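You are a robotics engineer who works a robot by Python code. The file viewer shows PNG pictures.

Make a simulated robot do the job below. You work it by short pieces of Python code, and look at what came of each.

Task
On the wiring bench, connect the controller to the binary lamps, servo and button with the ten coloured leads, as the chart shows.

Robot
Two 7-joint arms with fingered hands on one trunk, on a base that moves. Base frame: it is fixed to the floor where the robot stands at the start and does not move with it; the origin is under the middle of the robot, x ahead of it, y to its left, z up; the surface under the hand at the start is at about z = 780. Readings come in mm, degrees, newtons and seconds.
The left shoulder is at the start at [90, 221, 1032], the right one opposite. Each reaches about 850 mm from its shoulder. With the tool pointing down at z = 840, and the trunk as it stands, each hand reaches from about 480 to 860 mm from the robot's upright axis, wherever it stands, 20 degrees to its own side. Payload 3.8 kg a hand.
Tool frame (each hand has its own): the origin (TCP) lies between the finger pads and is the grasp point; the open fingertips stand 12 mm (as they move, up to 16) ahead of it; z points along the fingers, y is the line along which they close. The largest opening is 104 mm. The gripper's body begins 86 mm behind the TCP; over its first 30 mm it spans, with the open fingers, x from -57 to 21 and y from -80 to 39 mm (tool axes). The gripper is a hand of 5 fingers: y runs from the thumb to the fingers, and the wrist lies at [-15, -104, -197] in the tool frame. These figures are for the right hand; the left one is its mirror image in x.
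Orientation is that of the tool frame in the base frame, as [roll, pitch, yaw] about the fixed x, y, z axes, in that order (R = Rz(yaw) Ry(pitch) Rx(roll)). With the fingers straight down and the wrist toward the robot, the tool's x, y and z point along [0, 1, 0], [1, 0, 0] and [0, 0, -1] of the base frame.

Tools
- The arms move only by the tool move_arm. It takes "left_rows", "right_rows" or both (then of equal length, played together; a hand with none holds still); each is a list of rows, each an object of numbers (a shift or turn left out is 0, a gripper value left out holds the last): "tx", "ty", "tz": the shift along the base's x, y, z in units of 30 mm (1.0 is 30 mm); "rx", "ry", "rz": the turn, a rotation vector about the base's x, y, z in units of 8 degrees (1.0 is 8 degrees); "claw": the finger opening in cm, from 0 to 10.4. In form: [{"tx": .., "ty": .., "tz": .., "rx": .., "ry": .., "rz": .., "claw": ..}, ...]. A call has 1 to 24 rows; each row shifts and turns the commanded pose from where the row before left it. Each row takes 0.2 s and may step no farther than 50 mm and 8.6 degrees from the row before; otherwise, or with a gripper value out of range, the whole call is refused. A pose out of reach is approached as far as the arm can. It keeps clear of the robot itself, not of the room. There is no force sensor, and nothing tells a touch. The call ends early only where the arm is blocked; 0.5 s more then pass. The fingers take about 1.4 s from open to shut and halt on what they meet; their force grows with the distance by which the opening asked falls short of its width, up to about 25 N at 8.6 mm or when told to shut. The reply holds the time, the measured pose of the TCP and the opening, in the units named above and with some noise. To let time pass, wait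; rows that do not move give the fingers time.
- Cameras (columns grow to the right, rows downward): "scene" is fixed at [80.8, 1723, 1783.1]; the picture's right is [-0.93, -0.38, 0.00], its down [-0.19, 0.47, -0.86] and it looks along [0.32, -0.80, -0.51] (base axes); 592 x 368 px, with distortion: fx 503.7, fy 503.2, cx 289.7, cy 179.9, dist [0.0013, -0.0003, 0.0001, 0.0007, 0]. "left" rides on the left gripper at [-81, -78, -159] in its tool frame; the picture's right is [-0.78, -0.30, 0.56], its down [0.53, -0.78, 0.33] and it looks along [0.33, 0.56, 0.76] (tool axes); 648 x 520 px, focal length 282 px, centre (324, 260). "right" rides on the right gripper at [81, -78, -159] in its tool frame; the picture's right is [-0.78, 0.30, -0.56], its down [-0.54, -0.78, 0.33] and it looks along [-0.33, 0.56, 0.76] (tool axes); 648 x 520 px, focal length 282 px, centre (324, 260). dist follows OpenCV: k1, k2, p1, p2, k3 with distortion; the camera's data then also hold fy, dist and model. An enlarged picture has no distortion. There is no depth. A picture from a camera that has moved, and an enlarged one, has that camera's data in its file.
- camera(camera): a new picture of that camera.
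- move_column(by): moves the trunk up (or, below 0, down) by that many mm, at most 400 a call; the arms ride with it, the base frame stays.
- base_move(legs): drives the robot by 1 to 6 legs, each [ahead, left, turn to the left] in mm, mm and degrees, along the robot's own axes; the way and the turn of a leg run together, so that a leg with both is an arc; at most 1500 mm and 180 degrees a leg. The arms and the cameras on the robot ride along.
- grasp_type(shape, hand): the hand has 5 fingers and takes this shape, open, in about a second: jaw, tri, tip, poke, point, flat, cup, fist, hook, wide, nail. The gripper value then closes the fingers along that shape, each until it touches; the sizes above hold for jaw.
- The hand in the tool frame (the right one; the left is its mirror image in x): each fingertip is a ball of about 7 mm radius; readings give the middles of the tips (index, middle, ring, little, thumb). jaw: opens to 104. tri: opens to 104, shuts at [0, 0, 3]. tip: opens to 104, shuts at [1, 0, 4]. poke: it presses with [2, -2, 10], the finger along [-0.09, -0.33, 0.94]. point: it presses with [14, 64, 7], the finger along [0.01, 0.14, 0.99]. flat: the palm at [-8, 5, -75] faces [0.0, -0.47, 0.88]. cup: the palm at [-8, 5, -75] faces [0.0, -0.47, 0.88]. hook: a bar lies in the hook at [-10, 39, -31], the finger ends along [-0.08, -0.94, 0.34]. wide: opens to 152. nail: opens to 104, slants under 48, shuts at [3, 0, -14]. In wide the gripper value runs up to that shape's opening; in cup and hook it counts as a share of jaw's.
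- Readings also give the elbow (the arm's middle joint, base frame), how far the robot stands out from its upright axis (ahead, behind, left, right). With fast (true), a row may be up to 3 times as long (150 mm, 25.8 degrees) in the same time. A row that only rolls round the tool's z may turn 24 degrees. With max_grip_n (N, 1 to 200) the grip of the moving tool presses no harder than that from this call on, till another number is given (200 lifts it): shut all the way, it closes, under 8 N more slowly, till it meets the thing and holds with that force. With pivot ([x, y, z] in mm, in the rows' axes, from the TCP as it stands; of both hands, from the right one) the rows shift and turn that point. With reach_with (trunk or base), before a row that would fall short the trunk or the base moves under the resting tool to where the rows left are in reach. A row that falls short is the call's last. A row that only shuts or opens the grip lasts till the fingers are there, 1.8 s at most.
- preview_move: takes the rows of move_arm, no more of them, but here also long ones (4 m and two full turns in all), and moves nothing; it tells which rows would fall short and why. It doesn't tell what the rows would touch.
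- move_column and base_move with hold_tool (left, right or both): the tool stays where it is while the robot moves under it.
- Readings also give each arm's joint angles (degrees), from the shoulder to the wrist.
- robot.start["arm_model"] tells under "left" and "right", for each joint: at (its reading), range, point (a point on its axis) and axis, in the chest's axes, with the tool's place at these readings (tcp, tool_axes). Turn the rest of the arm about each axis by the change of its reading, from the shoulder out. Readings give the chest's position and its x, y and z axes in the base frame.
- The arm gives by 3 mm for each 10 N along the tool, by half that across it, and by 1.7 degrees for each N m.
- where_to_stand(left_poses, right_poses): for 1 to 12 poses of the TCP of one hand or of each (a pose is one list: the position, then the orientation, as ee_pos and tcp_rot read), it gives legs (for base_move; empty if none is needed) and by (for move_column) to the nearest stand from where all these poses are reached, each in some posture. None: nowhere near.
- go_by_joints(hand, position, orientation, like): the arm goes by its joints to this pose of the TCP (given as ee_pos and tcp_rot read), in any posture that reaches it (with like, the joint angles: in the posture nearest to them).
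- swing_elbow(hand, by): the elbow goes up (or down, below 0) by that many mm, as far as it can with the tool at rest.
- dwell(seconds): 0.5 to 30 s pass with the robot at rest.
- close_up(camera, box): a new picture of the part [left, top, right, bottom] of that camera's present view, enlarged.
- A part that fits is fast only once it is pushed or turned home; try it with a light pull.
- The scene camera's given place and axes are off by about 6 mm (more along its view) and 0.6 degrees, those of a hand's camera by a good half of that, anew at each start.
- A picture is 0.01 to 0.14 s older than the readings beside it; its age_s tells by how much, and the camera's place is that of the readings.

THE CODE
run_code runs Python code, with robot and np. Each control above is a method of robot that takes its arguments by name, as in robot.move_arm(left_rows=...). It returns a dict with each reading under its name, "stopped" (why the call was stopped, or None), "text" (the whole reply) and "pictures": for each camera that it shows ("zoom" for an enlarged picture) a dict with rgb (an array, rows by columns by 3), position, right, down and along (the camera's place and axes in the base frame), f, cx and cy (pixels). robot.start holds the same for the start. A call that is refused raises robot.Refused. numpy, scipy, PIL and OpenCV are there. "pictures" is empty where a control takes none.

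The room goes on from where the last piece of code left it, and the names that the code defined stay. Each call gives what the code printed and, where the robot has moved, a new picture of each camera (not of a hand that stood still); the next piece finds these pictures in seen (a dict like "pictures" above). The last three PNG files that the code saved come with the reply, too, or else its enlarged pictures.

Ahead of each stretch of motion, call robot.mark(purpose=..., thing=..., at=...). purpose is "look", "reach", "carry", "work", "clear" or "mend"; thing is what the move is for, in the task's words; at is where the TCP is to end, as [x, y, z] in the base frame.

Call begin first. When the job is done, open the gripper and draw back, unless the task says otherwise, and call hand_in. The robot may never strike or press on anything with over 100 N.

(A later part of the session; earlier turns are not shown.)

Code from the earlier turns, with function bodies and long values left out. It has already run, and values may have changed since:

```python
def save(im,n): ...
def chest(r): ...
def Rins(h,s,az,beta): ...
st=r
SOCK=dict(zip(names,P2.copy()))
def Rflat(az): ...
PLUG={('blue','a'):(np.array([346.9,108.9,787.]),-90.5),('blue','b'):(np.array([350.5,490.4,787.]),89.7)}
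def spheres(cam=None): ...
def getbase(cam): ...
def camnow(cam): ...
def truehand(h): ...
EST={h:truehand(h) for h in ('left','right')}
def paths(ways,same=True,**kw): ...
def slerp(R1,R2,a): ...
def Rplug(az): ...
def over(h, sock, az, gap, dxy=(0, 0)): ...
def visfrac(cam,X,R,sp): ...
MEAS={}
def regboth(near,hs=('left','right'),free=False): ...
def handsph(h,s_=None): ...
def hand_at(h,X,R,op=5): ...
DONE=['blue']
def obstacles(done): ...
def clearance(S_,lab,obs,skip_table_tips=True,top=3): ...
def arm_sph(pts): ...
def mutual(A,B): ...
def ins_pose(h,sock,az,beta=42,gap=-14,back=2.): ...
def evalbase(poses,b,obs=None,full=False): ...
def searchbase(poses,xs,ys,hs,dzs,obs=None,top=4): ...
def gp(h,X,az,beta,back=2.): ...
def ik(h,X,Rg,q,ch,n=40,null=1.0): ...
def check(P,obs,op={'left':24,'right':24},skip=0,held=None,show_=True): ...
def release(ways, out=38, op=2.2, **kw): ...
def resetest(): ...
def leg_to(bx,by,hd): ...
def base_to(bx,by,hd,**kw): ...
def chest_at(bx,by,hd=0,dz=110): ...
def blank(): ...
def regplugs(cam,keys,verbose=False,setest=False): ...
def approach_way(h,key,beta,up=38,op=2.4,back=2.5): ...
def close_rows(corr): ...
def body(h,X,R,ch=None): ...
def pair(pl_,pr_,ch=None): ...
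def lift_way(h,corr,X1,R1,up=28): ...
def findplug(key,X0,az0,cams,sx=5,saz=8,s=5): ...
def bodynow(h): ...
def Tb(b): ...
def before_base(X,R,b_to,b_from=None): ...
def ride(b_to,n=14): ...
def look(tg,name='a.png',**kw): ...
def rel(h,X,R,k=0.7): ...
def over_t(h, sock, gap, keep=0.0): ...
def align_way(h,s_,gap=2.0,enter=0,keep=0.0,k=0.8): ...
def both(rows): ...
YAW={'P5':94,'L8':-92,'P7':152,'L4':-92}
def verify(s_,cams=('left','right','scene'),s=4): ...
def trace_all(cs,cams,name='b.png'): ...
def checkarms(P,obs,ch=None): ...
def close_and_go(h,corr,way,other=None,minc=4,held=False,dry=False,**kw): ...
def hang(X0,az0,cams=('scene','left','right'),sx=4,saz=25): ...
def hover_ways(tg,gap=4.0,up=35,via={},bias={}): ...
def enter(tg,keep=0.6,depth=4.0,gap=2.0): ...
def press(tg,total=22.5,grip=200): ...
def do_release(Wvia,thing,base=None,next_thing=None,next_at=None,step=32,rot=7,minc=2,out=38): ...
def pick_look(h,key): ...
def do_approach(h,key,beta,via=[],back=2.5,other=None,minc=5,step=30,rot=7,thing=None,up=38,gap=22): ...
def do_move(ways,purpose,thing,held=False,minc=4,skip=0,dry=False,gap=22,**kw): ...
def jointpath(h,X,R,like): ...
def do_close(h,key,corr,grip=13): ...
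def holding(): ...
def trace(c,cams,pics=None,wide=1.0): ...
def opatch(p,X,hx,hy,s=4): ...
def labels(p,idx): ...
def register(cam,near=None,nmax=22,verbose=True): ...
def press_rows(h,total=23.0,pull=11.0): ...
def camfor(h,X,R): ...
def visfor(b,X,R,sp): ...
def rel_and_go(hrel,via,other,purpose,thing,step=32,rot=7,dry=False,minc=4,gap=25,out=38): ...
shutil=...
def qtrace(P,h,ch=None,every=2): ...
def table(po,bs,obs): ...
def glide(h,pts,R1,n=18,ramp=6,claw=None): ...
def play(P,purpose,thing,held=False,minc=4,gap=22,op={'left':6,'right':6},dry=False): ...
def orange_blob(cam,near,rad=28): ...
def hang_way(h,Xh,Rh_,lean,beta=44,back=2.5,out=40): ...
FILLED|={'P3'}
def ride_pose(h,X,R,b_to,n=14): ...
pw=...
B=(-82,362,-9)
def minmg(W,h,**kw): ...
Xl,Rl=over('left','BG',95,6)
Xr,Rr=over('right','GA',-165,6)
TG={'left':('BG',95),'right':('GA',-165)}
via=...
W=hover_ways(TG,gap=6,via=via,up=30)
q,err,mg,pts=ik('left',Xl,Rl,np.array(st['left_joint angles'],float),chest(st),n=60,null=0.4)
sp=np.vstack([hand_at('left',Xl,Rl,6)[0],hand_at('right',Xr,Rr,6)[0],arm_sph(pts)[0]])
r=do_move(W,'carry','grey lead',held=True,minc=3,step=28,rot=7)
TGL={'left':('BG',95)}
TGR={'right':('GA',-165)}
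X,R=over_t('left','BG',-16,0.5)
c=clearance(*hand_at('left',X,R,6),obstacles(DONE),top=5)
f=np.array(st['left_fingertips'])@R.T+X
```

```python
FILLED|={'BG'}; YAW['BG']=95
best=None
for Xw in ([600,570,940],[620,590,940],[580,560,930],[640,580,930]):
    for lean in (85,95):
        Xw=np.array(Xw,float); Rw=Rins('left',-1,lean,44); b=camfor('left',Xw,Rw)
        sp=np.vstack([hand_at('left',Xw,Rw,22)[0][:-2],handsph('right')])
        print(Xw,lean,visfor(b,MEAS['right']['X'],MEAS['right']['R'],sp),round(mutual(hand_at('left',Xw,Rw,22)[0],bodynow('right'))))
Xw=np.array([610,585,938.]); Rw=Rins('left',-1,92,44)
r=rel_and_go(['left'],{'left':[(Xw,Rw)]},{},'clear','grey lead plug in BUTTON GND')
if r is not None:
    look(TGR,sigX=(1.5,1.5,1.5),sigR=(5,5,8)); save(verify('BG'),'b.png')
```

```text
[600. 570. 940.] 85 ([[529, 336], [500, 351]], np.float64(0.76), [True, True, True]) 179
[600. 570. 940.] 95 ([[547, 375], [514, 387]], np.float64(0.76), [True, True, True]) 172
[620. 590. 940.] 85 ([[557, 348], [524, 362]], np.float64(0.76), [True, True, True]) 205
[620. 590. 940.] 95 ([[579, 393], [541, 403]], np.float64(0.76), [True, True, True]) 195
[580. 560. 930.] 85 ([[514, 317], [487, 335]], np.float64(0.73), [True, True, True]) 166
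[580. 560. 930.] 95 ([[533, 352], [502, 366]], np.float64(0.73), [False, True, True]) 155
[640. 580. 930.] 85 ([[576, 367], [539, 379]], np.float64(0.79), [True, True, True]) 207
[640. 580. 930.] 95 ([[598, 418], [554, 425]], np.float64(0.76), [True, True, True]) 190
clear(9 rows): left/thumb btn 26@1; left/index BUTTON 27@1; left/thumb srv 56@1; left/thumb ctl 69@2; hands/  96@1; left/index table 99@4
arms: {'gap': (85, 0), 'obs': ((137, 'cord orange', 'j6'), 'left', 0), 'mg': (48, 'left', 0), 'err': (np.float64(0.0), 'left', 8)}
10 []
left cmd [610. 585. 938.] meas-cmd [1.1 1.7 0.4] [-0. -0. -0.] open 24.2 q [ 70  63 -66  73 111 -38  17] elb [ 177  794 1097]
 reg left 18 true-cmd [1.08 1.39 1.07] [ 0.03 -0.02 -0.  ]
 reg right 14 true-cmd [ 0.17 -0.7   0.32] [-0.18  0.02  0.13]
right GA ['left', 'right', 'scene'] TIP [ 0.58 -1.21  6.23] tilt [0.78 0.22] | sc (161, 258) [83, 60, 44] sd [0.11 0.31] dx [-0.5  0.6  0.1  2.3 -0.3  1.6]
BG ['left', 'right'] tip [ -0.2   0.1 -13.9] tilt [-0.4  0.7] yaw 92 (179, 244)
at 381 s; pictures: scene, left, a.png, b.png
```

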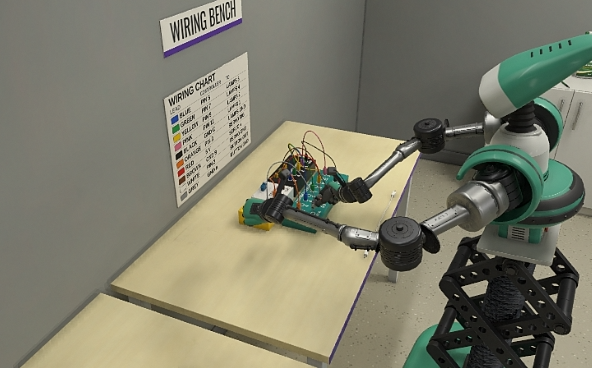

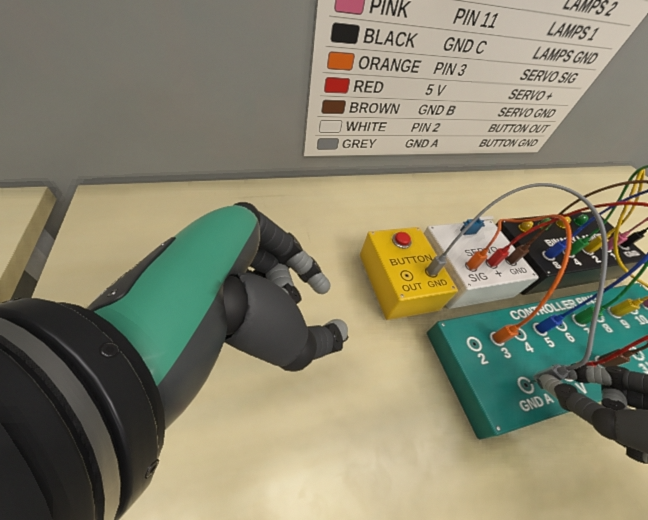

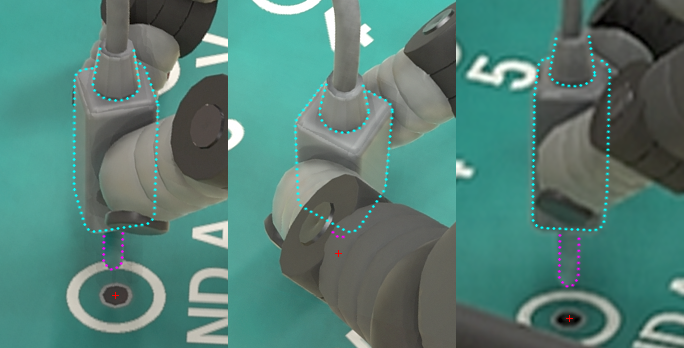

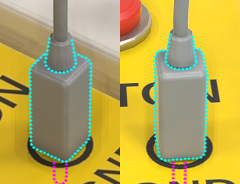

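```python
t_=robot.preview_move(right_rows=[{'tz':-4/30}]*8)['text']; sh=[l for l in t_.split('\n') if 'short' in l]; print(sh)
if not sh:
    enter(TGR,keep=0.6,depth=3.6)
    d=MEAS['right']['d']
    if np.hypot(d[0],d[1])<0.7 and d[2]<-1.8:
        shutil.copy('a.png','b.png'); press(TGR)
```

```text
[]
right cmd [530.6 358.1 845.2] meas-cmd [-0.6 -0.1  0. ] [-0.1 -0.5  0.1] open 7.0 q [  81   -6 -102   65 -154   90  -14] elb [ 206  153 1069]
 reg left 17 true-cmd [1.47 0.44 0.78] [ 0.03  0.02 -0.06]
 reg right 14 true-cmd [ 0.26 -0.25  0.95] [-0.13 -0.38  0.1 ]
right GA ['left', 'right', 'scene'] TIP [ 0.16 -0.34 -2.62] tilt [ 0.67 -1.17] | sc (162, 256) [79, 63, 34] sd [0.11 0.3 ] dx [-0.1  0.1 -0.3 -1.3 -0.5  0.2]
right cmd [530.8 357.7 833.1] meas-cmd [-0.5  0.7  0.8] [ 0.2 -0.   0.1] open 4.6 q [  80   -7 -103   64 -155   88  -14] elb [ 204  157 1069]
 reg left 17 true-cmd [1.19 0.82 0.95] [ 0.02  0.   -0.04]
 reg right 13 true-cmd [ 0.39 -0.1   1.63] [ 0.18 -0.06  0.05]
right GA ['left', 'right', 'scene'] TIP [ -0.03   0.31 -13.85] tilt [0.64 0.17] | sc (140, 246) [79, 56, 28] sd [0.12 0.36] dx [-0.4 -0.3 -0.2  0.9  0.6 -5.8]
at 386 s; pictures: scene, right, b.png, a.png
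```

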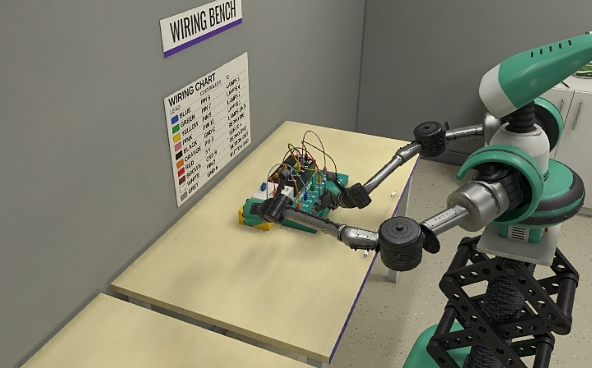

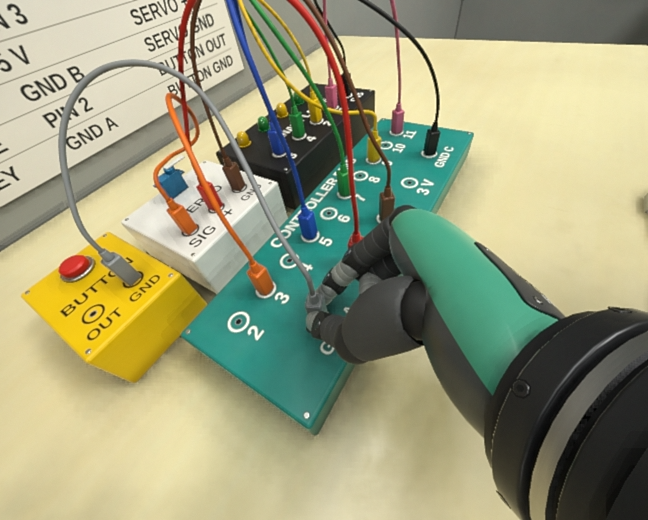

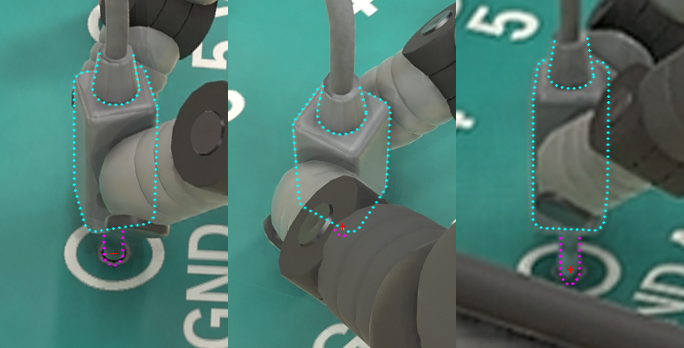

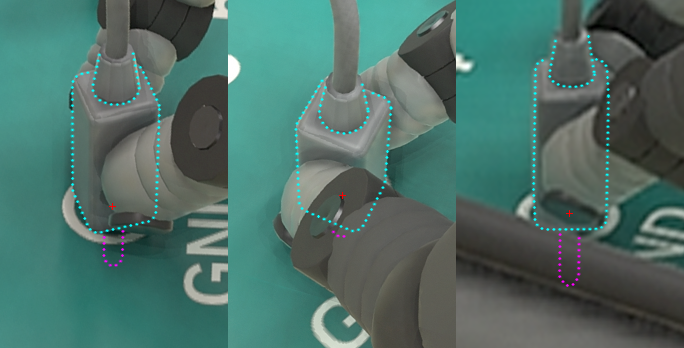

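```python
DONE.append('grey'); FILLED|={'GA'}; YAW['GA']=-165
trace_all(['grey'],('left','right','scene'),'b.png')
obs=obstacles(DONE)
for az in (60,75,90,105,120):
    X,R=ins_pose('left','OUT',az,44); print('OUT',az,clearance(*hand_at('left',X,R,22),obs,top=4))
for az in (180,170,160,150,140,130):
    X,R=ins_pose('right','P2',az,44); print('P2',az,clearance(*hand_at('right',X,R,22),obs,top=4), [round(mutual(hand_at('right',X,R,22)[0],hand_at('left',*ins_pose('left','OUT',a,44),22)[0])) for a in (60,75,90)])
b0=st['robot x, y, heading']; print(evalbase(pw,(*b0,110),obs))
```

```text
grey cost 49 top [670. 325. 966.]
OUT 60 [(8, 'btn', 'index'), (13, 'BUTTON', 'index'), (18, 'plug BG', 'index'), (31, 'cord grey', 'index')]
OUT 75 [(8, 'btn', 'index'), (16, 'BUTTON', 'index'), (23, 'plug BG', 'index'), (35, 'cord grey', 'index')]
OUT 90 [(8, 'btn', 'index'), (20, 'BUTTON', 'index'), (27, 'plug BG', 'thumb'), (38, 'cord grey', 'thumb')]
OUT 105 [(8, 'btn', 'index'), (23, 'plug BG', 'thumb'), (25, 'BUTTON', 'index'), (34, 'cord grey', 'thumb')]
OUT 120 [(8, 'btn', 'index'), (18, 'plug BG', 'thumb'), (29, 'BUTTON', 'index'), (30, 'cord grey', 'thumb')]
P2 180 [(-6, 'cord grey', 'middle'), (-5, 'plug GA', 'ring'), (-5, 'plug P3', 'index'), (6, 'cord orange', 'index')] [82, 61, 37]
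P2 170 [(-1, 'plug P3', 'index'), (2, 'cord grey', 'index'), (3, 'plug GA', 'ring'), (8, 'ctl', 'index')] [70, 43, 19]
P2 160 [(3, 'plug P3', 'index'), (8, 'cord grey', 'index'), (8, 'ctl', 'index'), (11, 'plug GA', 'middle')] [52, 26, 3]
P2 150 [(6, 'plug P3', 'index'), (8, 'ctl', 'index'), (14, 'cord grey', 'index'), (15, 'plug GA', 'index')] [36, 10, -17]
P2 140 [(8, 'ctl', 'index'), (9, 'plug P3', 'index'), (16, 'plug GA', 'index'), (19, 'cord grey', 'index')] [23, -1, -47]
P2 130 [(8, 'ctl', 'index'), (12, 'plug P3', 'index'), (19, 'plug GA', 'index'), (23, 'cord grey', 'index')] [14, -29, -69]
(13, [(13, 119), (13, 118), (14, 177)])
at 386 s; pictures: b.png
```

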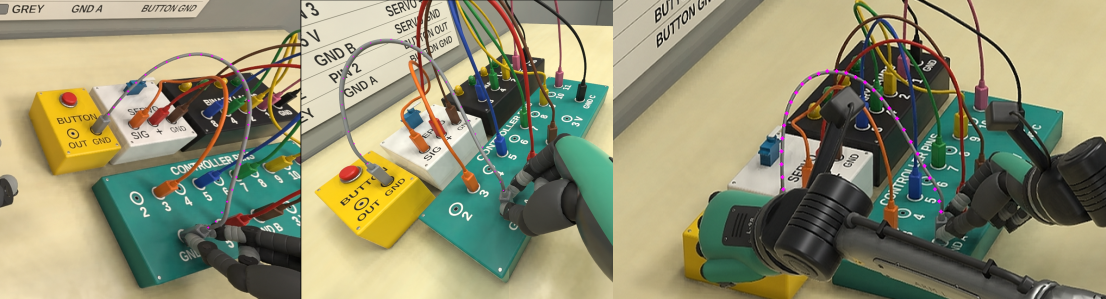

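```python
def legrel(b):
    d=np.array([[315,855],[355,855],[315,895]])-b[:2]; a=np.radians(b[2]); return (d@np.array([[np.cos(a),-np.sin(a)],[np.sin(a),np.cos(a)]])).round()[0]
for op in (6,17,22):
    for az in (160,150,145): 
        X,R=ins_pose('right','P2',az,44); print(op,az,clearance(*hand_at('right',X,R,op),obs,top=4))
for lean in (155,145):
    ip=[('left',*ins_pose('left','OUT',85,44,-22)),('right',*ins_pose('right','P2',lean,44,-22)),('right',*ins_pose('right','P2',lean,44,40))]
    print(lean); res=searchbase(ip,[-40,0,40],[480,540,600,660],[-20,-10,0,10],[110],obs,top=0)
    for a in sorted(res,key=lambda a:-a[0])[:9]: print('  ',a,legrel(np.array(a[1][:3])))
blank()
```

```text
6 160 [(7, 'plug P3', 'index'), (8, 'ctl', 'index'), (10, 'cord grey', 'index'), (11, 'plug GA', 'middle')]
6 150 [(8, 'ctl', 'index'), (10, 'plug P3', 'index'), (16, 'plug GA', 'middle'), (17, 'cord grey', 'index')]
6 145 [(8, 'ctl', 'index'), (12, 'plug P3', 'index'), (18, 'plug GA', 'middle'), (20, 'cord grey', 'index')]
17 160 [(4, 'plug P3', 'index'), (8, 'ctl', 'index'), (9, 'cord grey', 'index'), (11, 'plug GA', 'middle')]
17 150 [(7, 'plug P3', 'index'), (8, 'ctl', 'index'), (15, 'cord grey', 'index'), (16, 'plug GA', 'middle')]
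17 145 [(8, 'ctl', 'index'), (9, 'plug P3', 'index'), (17, 'cord grey', 'index'), (17, 'plug GA', 'index')]
22 160 [(3, 'plug P3', 'index'), (8, 'cord grey', 'index'), (8, 'ctl', 'index'), (11, 'plug GA', 'middle')]
22 150 [(6, 'plug P3', 'index'), (8, 'ctl', 'index'), (14, 'cord grey', 'index'), (15, 'plug GA', 'index')]
22 145 [(7, 'plug P3', 'index'), (8, 'ctl', 'index'), (15, 'plug GA', 'index'), (16, 'cord grey', 'index')]
155
   (20, (0, 660, -20, 110), [(48, 138), (20, 118), (20, 159)]) [229. 291.]
   (19, (0, 660, -10, 110), [(29, 138), (21, 118), (19, 159)]) [276. 247.]
   (19, (40, 660, -20, 110), [(53, 138), (20, 118), (19, 159)]) [192. 277.]
   (17, (0, 600, -10, 110), [(41, 138), (18, 118), (17, 159)]) [266. 306.]
   (17, (40, 660, -10, 110), [(36, 138), (18, 118), (17, 159)]) [237. 240.]
   (16, (40, 600, -20, 110), [(61, 138), (16, 118), (16, 159)]) [171. 334.]
   (16, (40, 600, -10, 110), [(47, 138), (17, 118), (16, 159)]) [227. 299.]
   (15, (0, 540, 0, 110), [(32, 138), (16, 118), (15, 159)]) [315. 315.]
   (15, (40, 600, 0, 110), [(30, 138), (15, 118), (15, 159)]) [275. 255.]
145
   (16, (0, 660, -10, 110), [(29, 138), (18, 118), (16, 162)]) [276. 247.]
   (15, (40, 660, -20, 110), [(53, 138), (16, 118), (15, 162)]) [192. 277.]
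   (15, (40, 660, -10, 110), [(36, 138), (16, 118), (15, 162)]) [237. 240.]
   (14, (0, 600, -10, 110), [(41, 138), (15, 118), (14, 162)]) [266. 306.]
   (14, (40, 600, -10, 110), [(47, 138), (14, 118), (14, 162)]) [227. 299.]
   (13, (40, 600, 0, 110), [(30, 138), (14, 118), (13, 162)]) [275. 255.]
   (13, (40, 660, 0, 110), [(17, 138), (15, 118), (13, 162)]) [275. 195.]
   (12, (0, 540, 0, 110), [(32, 138), (13, 118), (12, 162)]) [315. 315.]
   (12, (0, 660, -20, 110), [(48, 138), (12, 118), (15, 162)]) [229. 291.]
at 386 s; pictures: a.png
```

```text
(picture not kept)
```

```python
for k in (('white','a'),('white','b')):
    print(PLUG[k],[ (c,round(visfrac(c,PLUG[k][0],Rflat(PLUG[k][1]),spheres()),2)) for c in ('left','right','scene')])
aw=approach_way('right',('white','a'),44,up=42); Rgl=gp('left',*PLUG[('white','b')],44)[2]
via={'right':[(np.array([440,310,895.]),slerp(EST['right'][1],aw[0][1],0.35)),(np.array([350,160,880.]),slerp(EST['right'][1],aw[0][1],0.8)),aw[0]]}
other={'left':[(np.array([440,560,905.]),slerp(EST['left'][1],Rgl,0.55))]}
rel_and_go(['right'],via,other,'reach','white',dry=True)
W=release(via); W.update(other); P=paths(W,step=32,rot=7); qtrace(P,'right',every=3); qtrace(P,'left',every=4); blank()
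```

```text
(array([311.79,  81.29, 786.84]), np.float64(-91.1291351201813)) [('left', 0), ('right', 0), ('scene', np.float64(1.0))]
(array([317.6 , 463.07, 786.74]), np.float64(89.41020184685662)) [('left', 0), ('right', 0), ('scene', np.float64(1.0))]
clear(20 rows): right/index plug GA 13@1; right/index cord grey 17@1; right/index plug 5V 21@1; right/index cord red 27@2; right/index ctl 58@5; right/middle table 70@19; right/index cord brown 96@9
arms: {'gap': (101, 8), 'obs': ((133, 'table', 'j6'), 'right', 0), 'mg': (13, 'right', 19), 'err': (np.float64(0.0), 'right', 19)}
21 []
NOT MOVED
0 [  87   -8 -111   66 -145   87   -9] 15 0.0 [ 214.  159. 1095.]
3 [  97   -4 -115   79 -136   90   -8] 19 0.0 [ 221.  138. 1141.]
6 [ 104   -1 -117   89 -129   92  -25] 22 0.0 [ 220.  118. 1179.]
9 [ 111    4 -120   99 -124   92  -41] 23 0.0 [ 213.   96. 1212.]
12 [ 115   11 -124  110 -125   92  -58] 23 0.0 [ 202.   57. 1228.]
15 [ 116   20 -128  119 -129   94  -76] 19 0.0 [ 187.   16. 1229.]
18 [ 109   29 -133  124 -142   96  -94] 14 0.0 [ 170.  -27. 1192.]
19 [ 107   31 -134  124 -145   96  -97] 13 0.0 [ 165.  -37. 1182.]
0 [ 65  63 -58  75 105 -40  20] 59 0.0 [ 175.  795. 1087.]
4 [ 62  68 -56  89  86 -43  35] 55 0.0 [ 154.  812. 1095.]
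8 [ 63  73 -59 101  71 -48  47] 43 0.0 [ 141.  823. 1107.]
12 [ 65  74 -62 111  58 -57  56] 33 0.0 [ 135.  827. 1113.]
16 [ 66  74 -65 120  49 -68  61] 24 0.0 [ 137.  826. 1113.]
19 [ 68  73 -68 125  44 -76  63] 19 0.0 [ 142.  823. 1111.]
at 386 s; pictures: scene, a.png
```

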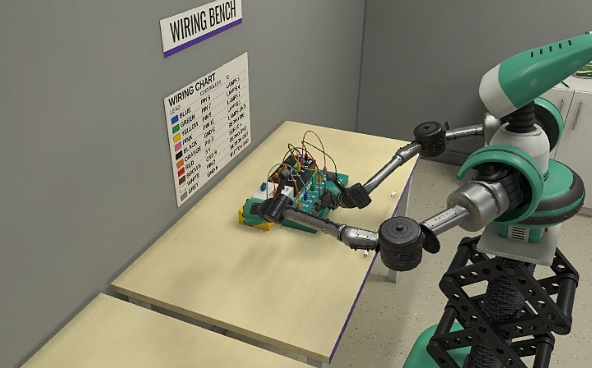

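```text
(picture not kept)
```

```python
r=rel_and_go(['right'],via,other,'reach','white lead plug')
if r is not None:
    regboth(SOCK['GA'],hs=('left',))
    ims=[findplug(k,*PLUG[k],('left','right','scene'),sx=2.5,saz=3) for k in (('white','a'),('white','b'))]; save(np.hstack(ims),'a.png')
    save(np.hstack([verify(s_) for s_ in ('GA','P3','5V')]),'b.png')
```

```text
clear(20 rows): right/index plug GA 13@1; right/index cord grey 17@1; right/index plug 5V 21@1; right/index cord red 27@2; right/index ctl 58@5; right/middle table 70@19; right/index cord brown 96@9
arms: {'gap': (101, 8), 'obs': ((133, 'table', 'j6'), 'right', 0), 'mg': (13, 'right', 19), 'err': (np.float64(0.0), 'right', 19)}
21 []
left cmd [440. 560. 905.] meas-cmd [1.3 0.3 0.4] [ 0.   0.1 -0. ] open 24.2 q [ 80  74 -80 125  45 -74  65] elb [ 149  825 1126]
right cmd [311.9  86.4 832.8] meas-cmd [-0.1 -2.3 -0.7] [ 0.  -0.1  0.2] open 24.5 q [ 114   25 -141  125 -140   91  -91] elb [ 174  -14 1217]
 reg left 13 true-cmd [1.76 0.27 0.46] [0.01 0.04 0.07]
('white', 'a') ['right', 'scene'] [311.32  82.16 785.93] -90.9 sc (110, 208) [91, 29] dx [ 1.  -0.5 -0.9 -0.2  0.2  1.1]
('white', 'b') ['scene'] [317.29 463.38 786.87] 89.9 sc (41, 84) [48] dx [ 0.   0.3  0.3 -0.5 -1.  -5.3]
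GA ['left'] tip [ -1.7   1.1 -11.5] tilt [1.  0.3] yaw -161 (94, 124)
P3 ['left', 'scene'] tip [  0.    0.  -14.4] tilt [ 0.2 -0. ] yaw 177 (153, 246)
5V not seen
at 391 s; pictures: scene, right, left, a.png, b.png
```

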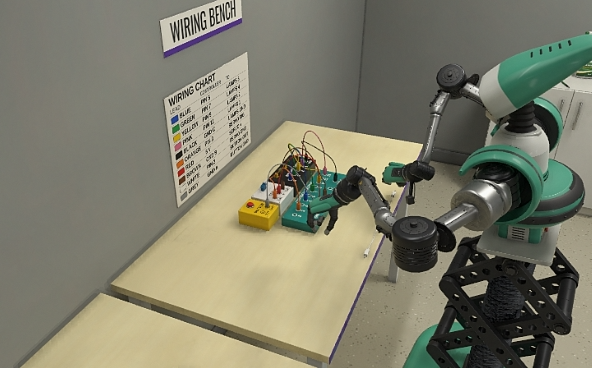

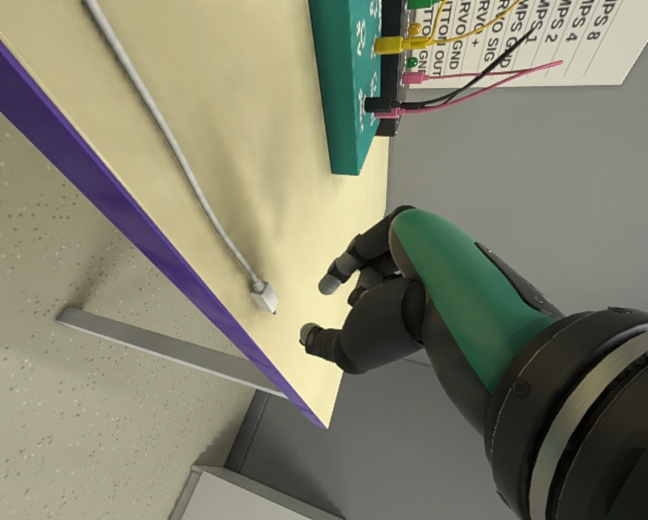

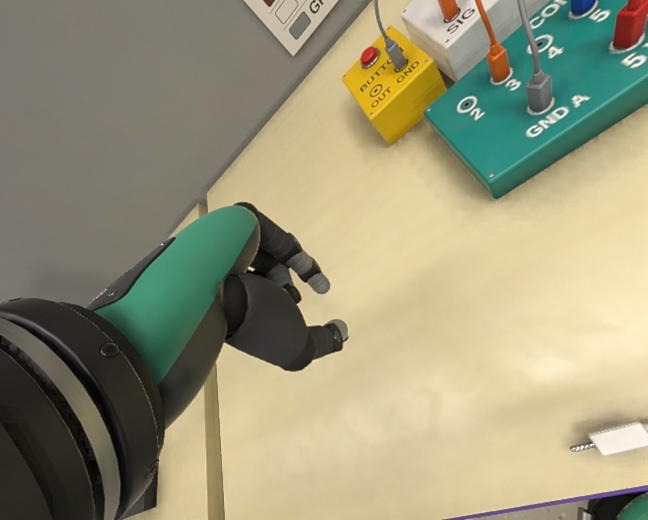

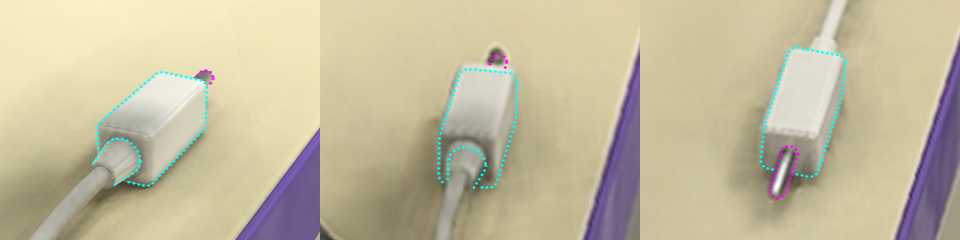

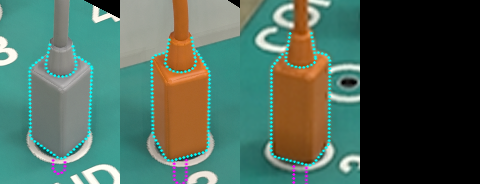

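```python
corr=do_approach('right',('white','a'),44,up=26)
if corr is not None and np.abs(corr).max()<2.6:
    shutil.copy('a.png','b.png')
    ok=do_close('right',('white','a'),corr); print(ok)
    aw=approach_way('left',('white','b'),44,up=42)
    W={'left':[aw[0]],'right':lift_way('right',np.zeros(3),[335,152,880],Rins('right',-1,-85,38))}
    do_move(W,'reach','x',dry=True,step=30,rot=7); print(minmg(W,'right',step=30,rot=7),minmg(W,'left',step=30,rot=7))
```

```text
clear(6 rows): right/middle table 29@5; right/index ctl 146@3; right/middle plug GC 171@4; hands/  224@0
arms: {'gap': (216, 0), 'obs': ((120, 'table', 'j6'), 'right', 5), 'mg': (11, 'right', 0), 'err': (np.float64(0.0), 'right', 5)}
right cmd [311.4  87.2 791.8] meas-cmd [-1.9 -1.9 -0.7] [ 0.1 -0.2 -0.2] open 24.5 q [ 108   22 -143  120 -144   90  -88] elb [ 185    1 1185]
right ('white', 'a') ball-plug: up 2.0 side -1.9 back 1.8 sc (86, 101) dx [-0.2 -0.5  0.6 -0.3  0.4 -0.3]
corr [ 1.88  0.73 -0.47]
right cmd [313.3  88.  791.3] meas-cmd [-1.8 -0.4 -0.4] [ 0.1 -0.2 -0.2] open 5.9 q [ 108   22 -143  119 -143   90  -88] elb [ 188    3 1186]
held? tips [ 0.3 13.3  5.5] [ -0.1 -11.7   3.5] sc (59, 73) dx [-0.1  0.2 -0.2  0.  -0.  -1.4]
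True
clear(15 rows): right/middle table 35@0; left/middle table 70@14; hands/  104@6; left/index ctl 132@7; right/index ctl 146@0; right/middle cord black 161@14; right/index plug GC 166@10
arms: {'gap': (104, 6), 'obs': ((127, 'table', 'j6'), 'right', 0), 'mg': (10, 'right', 0), 'err': (np.float64(0.0), 'right', 14)}
[]
(10, np.float64(0.0), array([  85,   76, -100,  120,  -89,   22, -146]), []) (11, np.float64(0.0), array([ 111,   11, -134,  118,   64, -102,  104]), [])
at 394 s; pictures: scene, right, b.png, a.png
```

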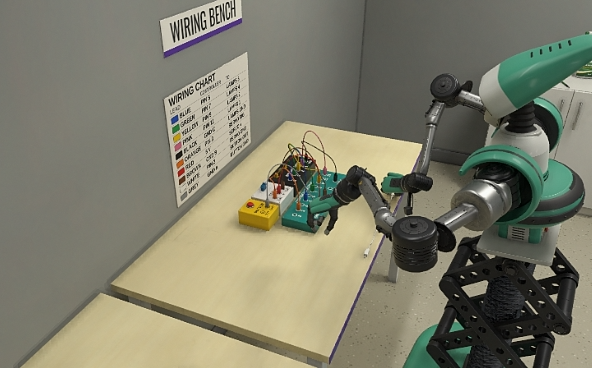

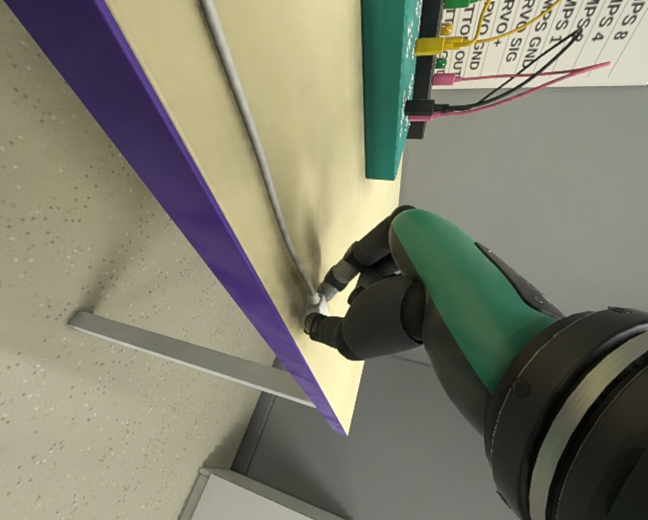

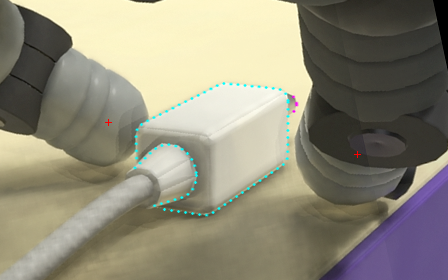

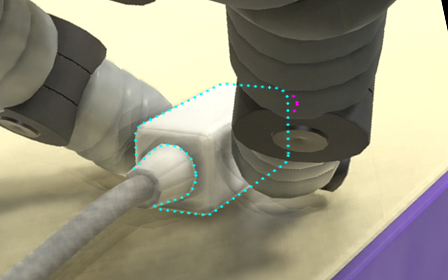

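```python
W={'left':[aw[0]],'right':lift_way('right',np.zeros(3),[335,148,880],Rins('right',-1,-100,22))}
print(minmg(W,'right',step=30,rot=7)); pair(aw[-1][:2],W['right'][-1][:2])
r=do_move(W,'reach','white lead plug',step=30,rot=7,gap=35)
if r is not None:
    im=findplug(('white','b'),*PLUG[('white','b')],('left','scene'))
    save(im,'a.png'); f=np.array(st['right_fingertips']); print(f[0],f[4])
```

```text
(10, np.float64(0.0), array([  94,   73, -106,  131, -137,   45,  -94]), [])
pair: gap 122 L [ 103   10 -134  113   58 -102  104] 13 R [  94   73 -106  131 -137   45  -94] 13
clear(13 rows): right/middle table 34@0; hands/  69@6; left/middle table 70@12; left/index ctl 132@6; right/index ctl 146@0; right/index cord black 167@12; right/index plug GC 168@5
arms: {'gap': (69, 6), 'obs': ((126, 'table', 'j6'), 'right', 0), 'mg': (10, 'left', 9), 'err': (np.float64(0.0), 'right', 12)}
left cmd [317.3 458.3 832.8] meas-cmd [ 2.  -1.3  0.6] [-0.2  0.2 -0.3] open 25.1 q [  96   22 -120  119   49 -115   94] elb [ 285  610 1133]
right cmd [335. 148. 880.] meas-cmd [-0.  -1.7 -0.1] [-0.1 -0.2 -0.1] open 9.3 q [ 110   71 -122  132 -138   42  -89] elb [   2 -152 1166]
('white', 'b') ['left', 'scene'] [318.   470.21 785.61] 93.5 sc (108, 192) [88, 41] dx [ 1.3 -0.7  6.8 -3.5 -0.4 -0.6]
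[ 0.6 12.3  3.4] [ -0.5 -11.4   2.2]
at 397 s; pictures: scene, right, left, a.png
```

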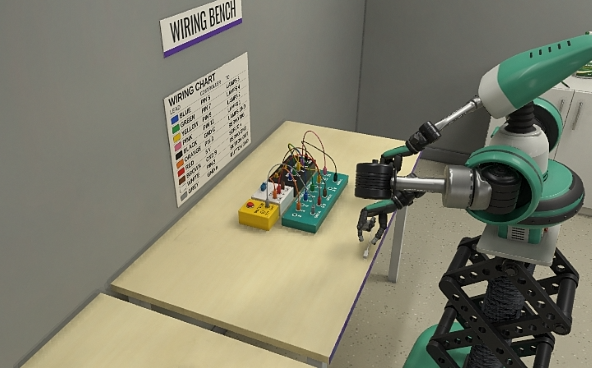

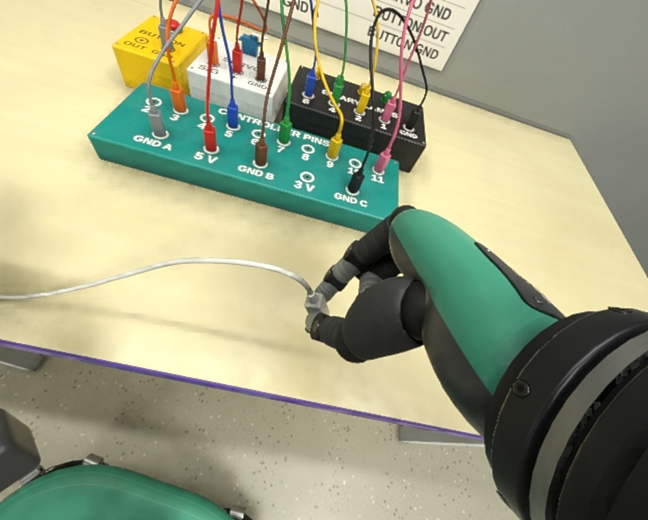

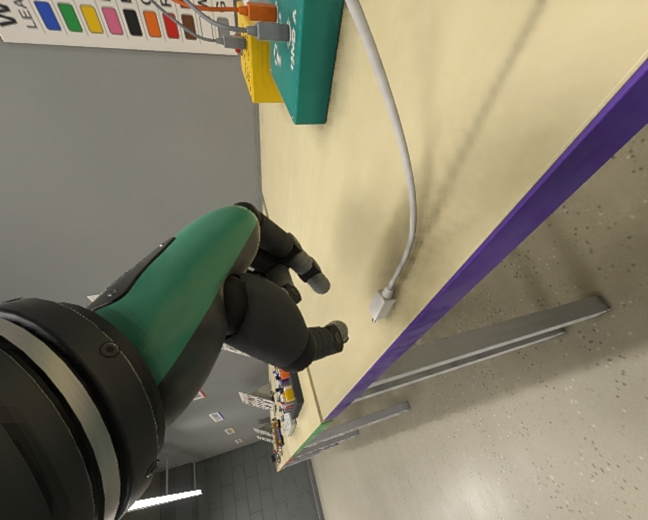

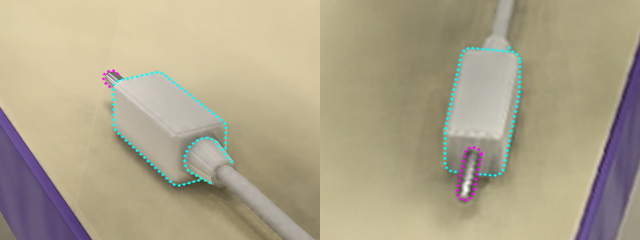

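```python
regboth(SOCK['GB'],hs=('right',))
ims=[verify(s_,('right','scene'),s=3) for s_ in ('GA','5V','GB','GC','P5','P7','L8','L4')]
save(np.hstack(ims),'c.png')
corr=do_approach('left',('white','b'),44,up=26)
if corr is not None and np.abs(corr).max()<2.8:
    ok=do_close('left',('white','b'),corr); print(ok)
```

```text
reg right 18 true-cmd [-0.93 -1.13  0.29] [-0.15 -0.16 -0.13]
GA ['right', 'scene'] tip [  0.   -0.2 -14.2] tilt [ 0.3 -0.3] yaw -162 (142, 248)
5V ['right', 'scene'] tip [  0.2  -0.1 -14.2] tilt [0.8 0.6] yaw -168 (150, 242)
GB ['right', 'scene'] tip [  0.2   0.1 -14.2] tilt [-0.4  0.9] yaw -144 (159, 237)
GC ['right', 'scene'] tip [  0.4  -0.1 -14.1] tilt [ 1.  -0.4] yaw 126 (144, 233)
P5 ['right', 'scene'] tip [ -0.1  -0.2 -14.3] tilt [-0.9 -0.2] yaw 96 (180, 246)
P7 ['right', 'scene'] tip [ -0.3  -0.1 -14.3] tilt [-1. -0.] yaw 157 (114, 238)
L8 ['right', 'scene'] tip [ -0.3  -0.  -14.1] tilt [-1.   0.5] yaw -82 (128, 251)
L4 ['right', 'scene'] tip [  0.3   0.2 -14.3] tilt [-0.2  0.5] yaw -87 (119, 244)
clear(6 rows): left/middle table 29@5; hands/  112@0; left/index ctl 138@3; left/palm plug GA 172@4
arms: {'gap': (104, 0), 'obs': ((115, 'table', 'j6'), 'left', 5), 'mg': (7, 'left', 0), 'err': (np.float64(0.0), 'left', 5)}
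left cmd [318.3 465.1 791.8] meas-cmd [ 1.7 -0.3 -0.3] [ 0.   0.2 -0.2] open 25.1 q [  96   16 -128  112   53 -109  101] elb [ 290  588 1132]
left ('white', 'b') ball-plug: up 3.5 side -2.0 back 3.4 sc (71, 84) dx [ 0.8  0.5 -0.2  0.   0.   0.3]
corr [-2.02  0.75 -2.  ]
left cmd [316.3 465.9 789.8] meas-cmd [ 2.1 -0.1  0.3] [ 0.   0.1 -0.2] open 7.6 q [  96   16 -128  112   53 -109  101] elb [ 289  587 1130]
held? tips [-1.4 12.2  4. ] [ -0.2 -14.1   3. ] sc (56, 70) dx [ 0.3  0.8 -0.2 -0.4  0.1  1.1]
True
at 399 s; pictures: scene, left, c.png, a.png
```

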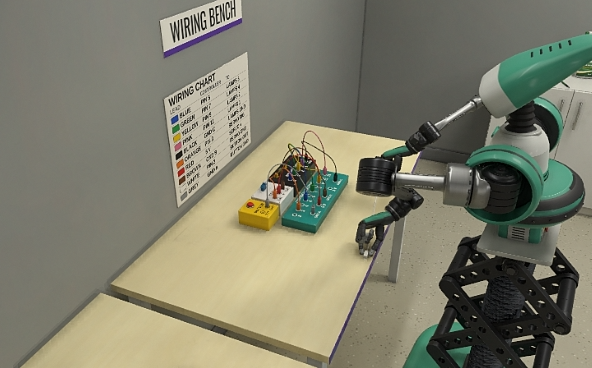

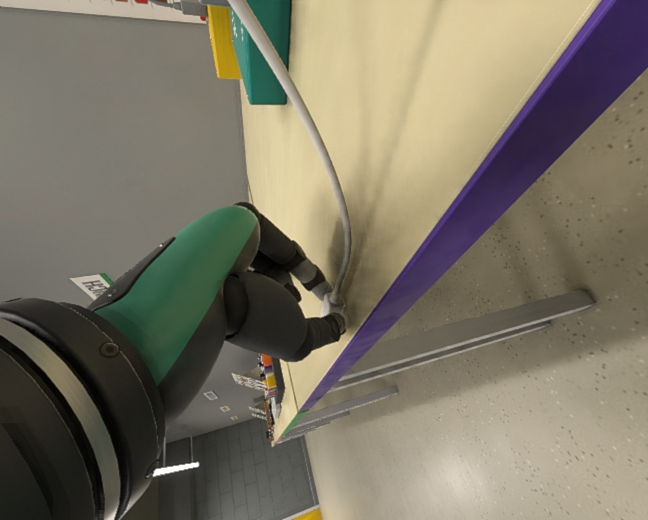

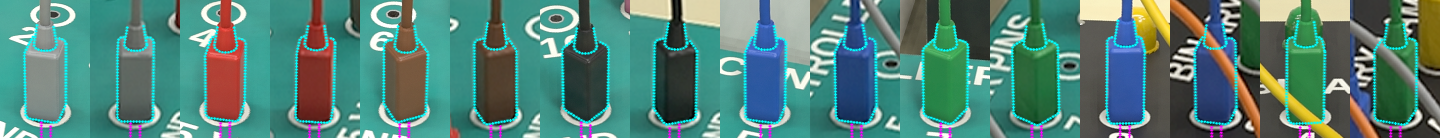

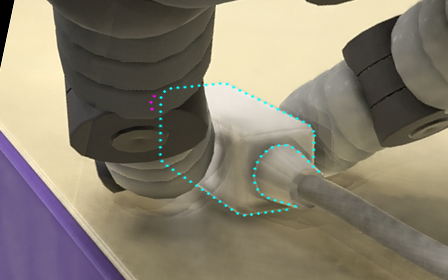

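```python
obs=obstacles(DONE)
ip=[('left',*ins_pose('left','OUT',82,44,-22)),('right',*ins_pose('right','P2',156,44,-22)),('right',*ins_pose('right','P2',156,44,30)),('right',np.array([525,405,885.]),Rins('right',-1,-175,44))]
for b in [(-10,580,-6),(-20,600,-8),(0,560,-4),(-10,600,-4)]: print(b,evalbase(ip,(*b,110),obs),legrel(np.array(b)))
B=(-15,590,-7)
X,R=EST['left']; Rl=over('left','OUT',92,6)[1]
for Xr,lean,be in (([405,170,895],-150,30),([405,185,895],-160,25),([410,200,895],-165,30)):
    W={'left':[(X+[2,0,30],slerp(R,Rl,0.06),None,2.2),(np.array([470,385,905.]),Rl)],'right':[(np.array(Xr,float),Rins('right',-1,lean,be))]}
    do_move(W,'carry','white lead',held=True,dry=True,step=28,rot=7); print(minmg(W,'right',step=28,rot=7),minmg(W,'left',step=28,rot=7))
    PR={h:ride_pose(h,*W[h][-1][:2],B) for h in W}; check(PR,obs,held=True); print({h:PR[h][-1][0].round() for h in PR})
blank()
```

```text
(-10, 580, -6) (17, [(33, 138), (18, 118), (17, 157), (22, 178)]) [294. 307.]
(-20, 600, -8) (18, [(31, 138), (20, 118), (18, 157), (23, 178)]) [296. 299.]
(0, 560, -4) (16, [(35, 138), (17, 118), (16, 157), (20, 178)]) [294. 316.]
(-10, 600, -4) (17, [(23, 138), (18, 118), (17, 157), (22, 178)]) [306. 277.]
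clear(16 rows): span/  -8@0; left plug/plug table 4@0; left/middle table 33@0; left plug/plug ctl 62@14; left/index cord grey 64@15; right plug/plug table 67@0; left plug/plug cord grey 69@15
arms: {'gap': (88, 7), 'obs': ((122, 'table', 'j6'), 'left', 0), 'mg': (11, 'left', 0), 'err': (np.float64(0.0), 'right', 15)}
[]
(12, np.float64(0.0), array([ 105,   42, -116,  123, -143,   81,  -26]), []) (11, np.float64(0.0), array([ 80,  64, -91, 116,  38, -31, 105]), [])
clear(14 rows): right plug/plug ctl 48@13; right/index cord grey 51@11; right/index plug GA 56@11; left/index cord grey 58@0; left plug/plug ctl 58@2; right/index cord red 58@9; right plug/plug cord grey 62@11
{'left': array([543., 636., 905.]), 'right': array([486., 419., 895.])}
clear(16 rows): span/  -7@0; left plug/plug table 4@0; left/middle table 33@0; left plug/plug ctl 62@14; left/index cord grey 64@15; right plug/plug table 67@0; left plug/plug cord grey 69@15
arms: {'gap': (70, 8), 'obs': ((122, 'table', 'j6'), 'left', 0), 'mg': (11, 'left', 0), 'err': (np.float64(0.0), 'right', 15)}
[]
(12, np.float64(0.0), array([ 109,   30, -117,  116, -129,   89,  -19]), []) (11, np.float64(0.0), array([ 80,  64, -91, 116,  38, -31, 105]), [])
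clear(14 rows): right plug/plug ctl 51@13; right/index cord grey 57@11; left/index cord grey 58@0; left plug/plug ctl 58@2; right/index plug GA 61@11; left/index plug GA 65@0; right/index cord red 66@8
{'left': array([543., 636., 905.]), 'right': array([485., 434., 895.])}
clear(16 rows): span/  -7@0; left plug/plug table 4@0; left/middle table 33@0; left plug/plug ctl 62@14; hands/  64@8; left/index cord grey 64@15; right plug/plug table 67@0
arms: {'gap': (64, 8), 'obs': ((122, 'table', 'j6'), 'left', 0), 'mg': (11, 'left', 0), 'err': (np.float64(0.0), 'right', 15)}
[]
(12, np.float64(0.0), array([ 110,   25, -119,  114, -128,   90,   -8]), []) (11, np.float64(0.0), array([ 80,  64, -91, 116,  38, -31, 105]), [])
clear(14 rows): right plug/plug ctl 50@12; left/index cord grey 58@0; left plug/plug ctl 58@2; right/index cord grey 59@10; right/index plug GA 62@10; left/index plug GA 65@0; right plug/plug cord grey 67@9
{'left': array([543., 636., 905.]), 'right': array([490., 449., 895.])}
at 399 s; pictures: scene, a.png
```

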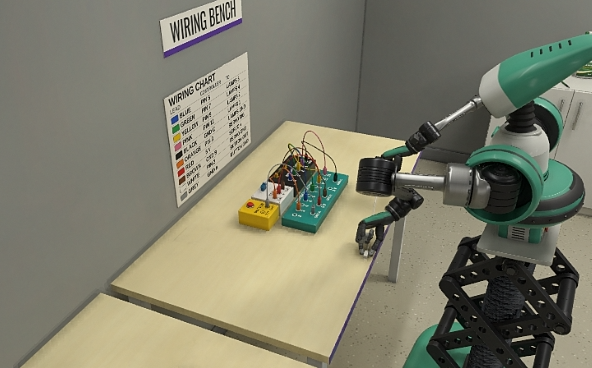

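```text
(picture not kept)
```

```python
W={'left':[(X+[2,-3,30],slerp(R,Rl,0.06),None,2.2),(np.array([470,385,905.]),Rl)],'right':[(np.array([405,172,895.]),Rins('right',-1,-152,30))]}
r=do_move(W,'carry','white lead',held=True,minc=3,step=28,rot=7)
TG={'left':('OUT',84),'right':('P2',156)}
if r is not None and holding():
    o=check(ride(B),obstacles(DONE),held=True)
    if min(a[1][0] for a in o if a[0][0]!='span')>25:
        robot.mark(purpose='carry',thing='white lead',at=[486,420,895]); base_to(*B); holding()
        regboth(SOCK['P2'])
        for h in EST:
            if getbase(h)['done']: EST[h]=truehand(h)
        look(TG,sigX=(2,2,2),sigR=(8,8,10))
```

```text
clear(16 rows): span/  -7@0; left plug/plug table 4@0; left/middle table 33@0; left plug/plug ctl 62@14; left/index cord grey 64@15; right plug/plug table 67@0; left plug/plug cord grey 69@15
arms: {'gap': (84, 7), 'obs': ((122, 'table', 'j6'), 'left', 0), 'mg': (11, 'left', 0), 'err': (np.float64(0.0), 'right', 15)}
left cmd [470. 385. 905.] meas-cmd [1.1 0.8 0.5] [ 0.2 -0.1 -0.3] open 6.5 q [  95   63 -108  115   34  -27  114] elb [ 193  792 1139]
right cmd [405. 172. 895.] meas-cmd [-0.5 -1.4  0.6] [-0.   0.  -0.1] open 9.3 q [  97   43 -107  122 -146   87  -29] elb [ 127  -79 1146]
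tip gaps {'left': 24.0, 'right': 23.2}
clear(14 rows): right plug/plug ctl 48@13; right/index cord grey 52@11; right/index plug GA 57@11; left/index cord grey 58@0; left plug/plug ctl 58@2; right/index cord red 59@9; right plug/plug cord grey 63@11
base [-10.8, 590.2, -6.9] L [544. 639. 905.] R [485. 422. 897.] t 405.5
tip gaps {'left': 24.0, 'right': 22.9}
 reg left 16 true-cmd [-0.06  0.57  0.64] [-0.02  0.07  0.06]
 reg right 9 true-cmd [ 0.31 -0.45 -0.54] [ 0.02 -0.02 -0.09]
 reg left 16 true-cmd [0. 0. 0.] [0. 0. 0.]
 reg right 9 true-cmd [0. 0. 0.] [0. 0. 0.]
left OUT ['left'] TIP [-142.72  191.12   37.8 ] tilt [-0.82 -0.06] | sc (50, 70) [60] sd [0.64 1.23] dx [ 0.3  0.3  0.  -0.8  0.2  1.3]
right P2 ['left', 'right', 'scene'] TIP [-107.48   26.86   46.56] tilt [-10.14 -11.03] | sc (157, 261) [75, 56, 39] sd [0.11 0.36] dx [ 0.2  0.7  1.5 -4.5 -0.7 -2.8]
at 406 s; pictures: scene, right, left, a.png
```

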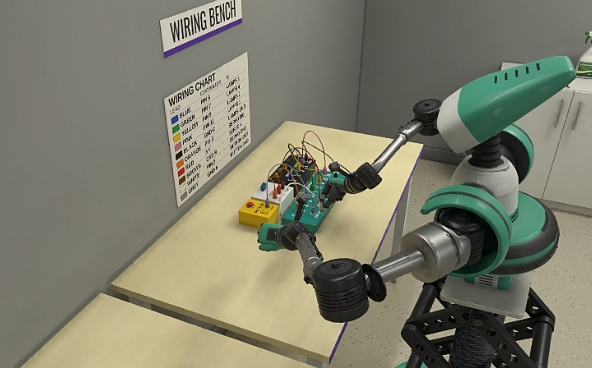

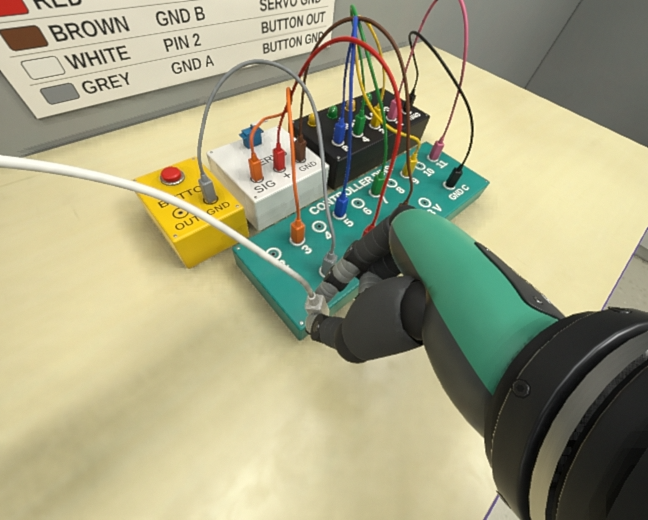

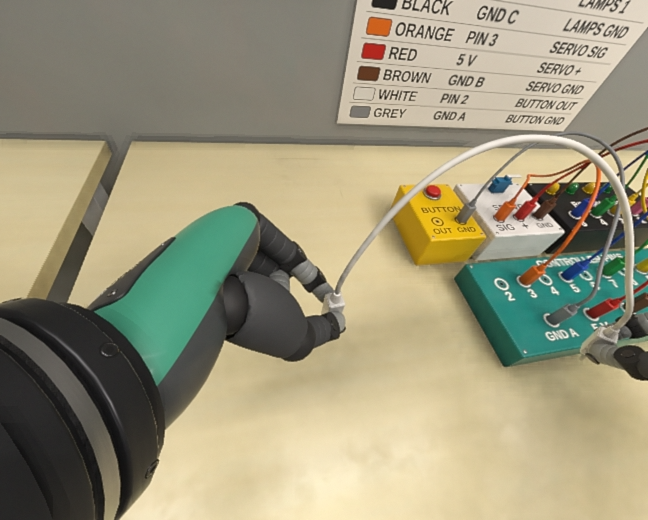

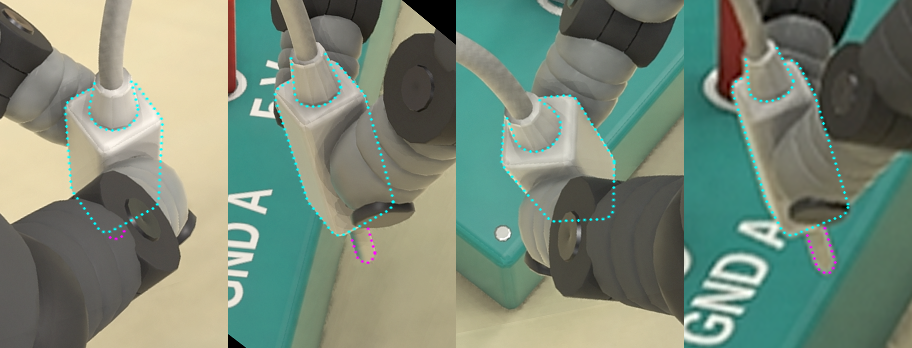

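```python
TGL={'left':('OUT',86)}; Xl,Rl=over('left','OUT',86,6)
for Xr,lean in (([525,420,882],180),([515,418,882],-172),([520,425,882],172)):
    Rr=over('right','P2',lean,6)[1]; Xr=np.array(Xr,float)
    print(Xr,lean,visfor(camfor('right',Xr,Rr),SOCK['OUT']+[0,0,34],Rplug(86),np.vstack([hand_at('left',Xl,Rl,6)[0],hand_at('right',Xr,Rr,6)[0][:-2]])),clearance(*hand_at('right',Xr,Rr,6),obs,top=2)); pair((Xl-[0,0,22],Rl),(Xr,Rr))
Xr=np.array([515,418,882.]); Rr=over('right','P2',-176,6)[1]
W=hover_ways(TGL,gap=6,up=30,via={'left':[(np.array([650,520,915.]),Rl)]}); W['right']=[(Xr,Rr)]
r=do_move(W,'carry','white lead',held=True,minc=3,step=28,rot=7)
if r is not None and holding(): look(TGL,sigX=(1.5,1.5,1.5),sigR=(6,6,8))
```

```text
[525. 420. 882.] 180 ([[116, 303], [156, 325]], np.float64(0.67), [False, True, True]) [(42, 'cord grey', 'index'), (47, 'plug GA', 'index')]
pair: gap 91 L [ 78  12 -86  50  70 -22  62] 35 R [ 108   19 -124  105 -129   93   17] 22
[515. 418. 882.] -172 ([[121, 277], [158, 302]], np.float64(0.67), [False, True, True]) [(43, 'cord grey', 'index'), (47, 'plug GA', 'index')]
pair: gap 111 L [ 78  12 -86  50  70 -22  62] 35 R [ 107   25 -124  112 -136   91   13] 23
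[520. 425. 882.] 172 ([[101, 325], [145, 344]], np.float64(0.64), [False, True, True]) [(50, 'cord grey', 'index'), (54, 'plug GA', 'index')]
pair: gap 68 L [ 78  12 -86  50  70 -22  62] 35 R [ 109   13 -125  100 -120   95   23] 20
clear(14 rows): left plug/plug btn 5@13; left plug/plug plug BG 22@12; left/thumb plug BG 27@13; left/thumb btn 29@13; right plug/plug ctl 31@13; left/thumb cord grey 31@11; cord/cord cord grey 36@12
arms: {'gap': (99, 9), 'obs': ((166, 'btn', 'j6'), 'left', 13), 'mg': (20, 'right', 0), 'err': (np.float64(0.0), 'right', 13)}
left cmd [686.5 448.  874.2] meas-cmd [-1.9 -0.7 -1.6] [-0.  -0.2 -0.2] open 6.0 q [  93   11 -115   54   86  -12   75] elb [ 356  802 1125]
right cmd [515. 418. 882.] meas-cmd [-0.5 -0.6 -0.3] [-0.  -0.2 -0.1] open 8.7 q [  96   28 -112  109 -142  100    8] elb [ 261  221 1136]
tip gaps {'left': 22.8, 'right': 23.7}
 reg left 14 true-cmd [-1.48 -0.5  -0.59] [-0.08 -0.13 -0.15]
 reg right 13 true-cmd [ 0.41 -0.2   0.06] [ 0.03 -0.16 -0.09]
left OUT ['left', 'right'] TIP [-0.28 -1.1   4.62] tilt [ 1.21 -0.8 ] | sc (108, 153) [54, 58] sd [0.3  0.51] dx [ 0.2 -0.6  0.8  1.1  0.7 -0.5]
at 409 s; pictures: scene, right, left, a.png
```

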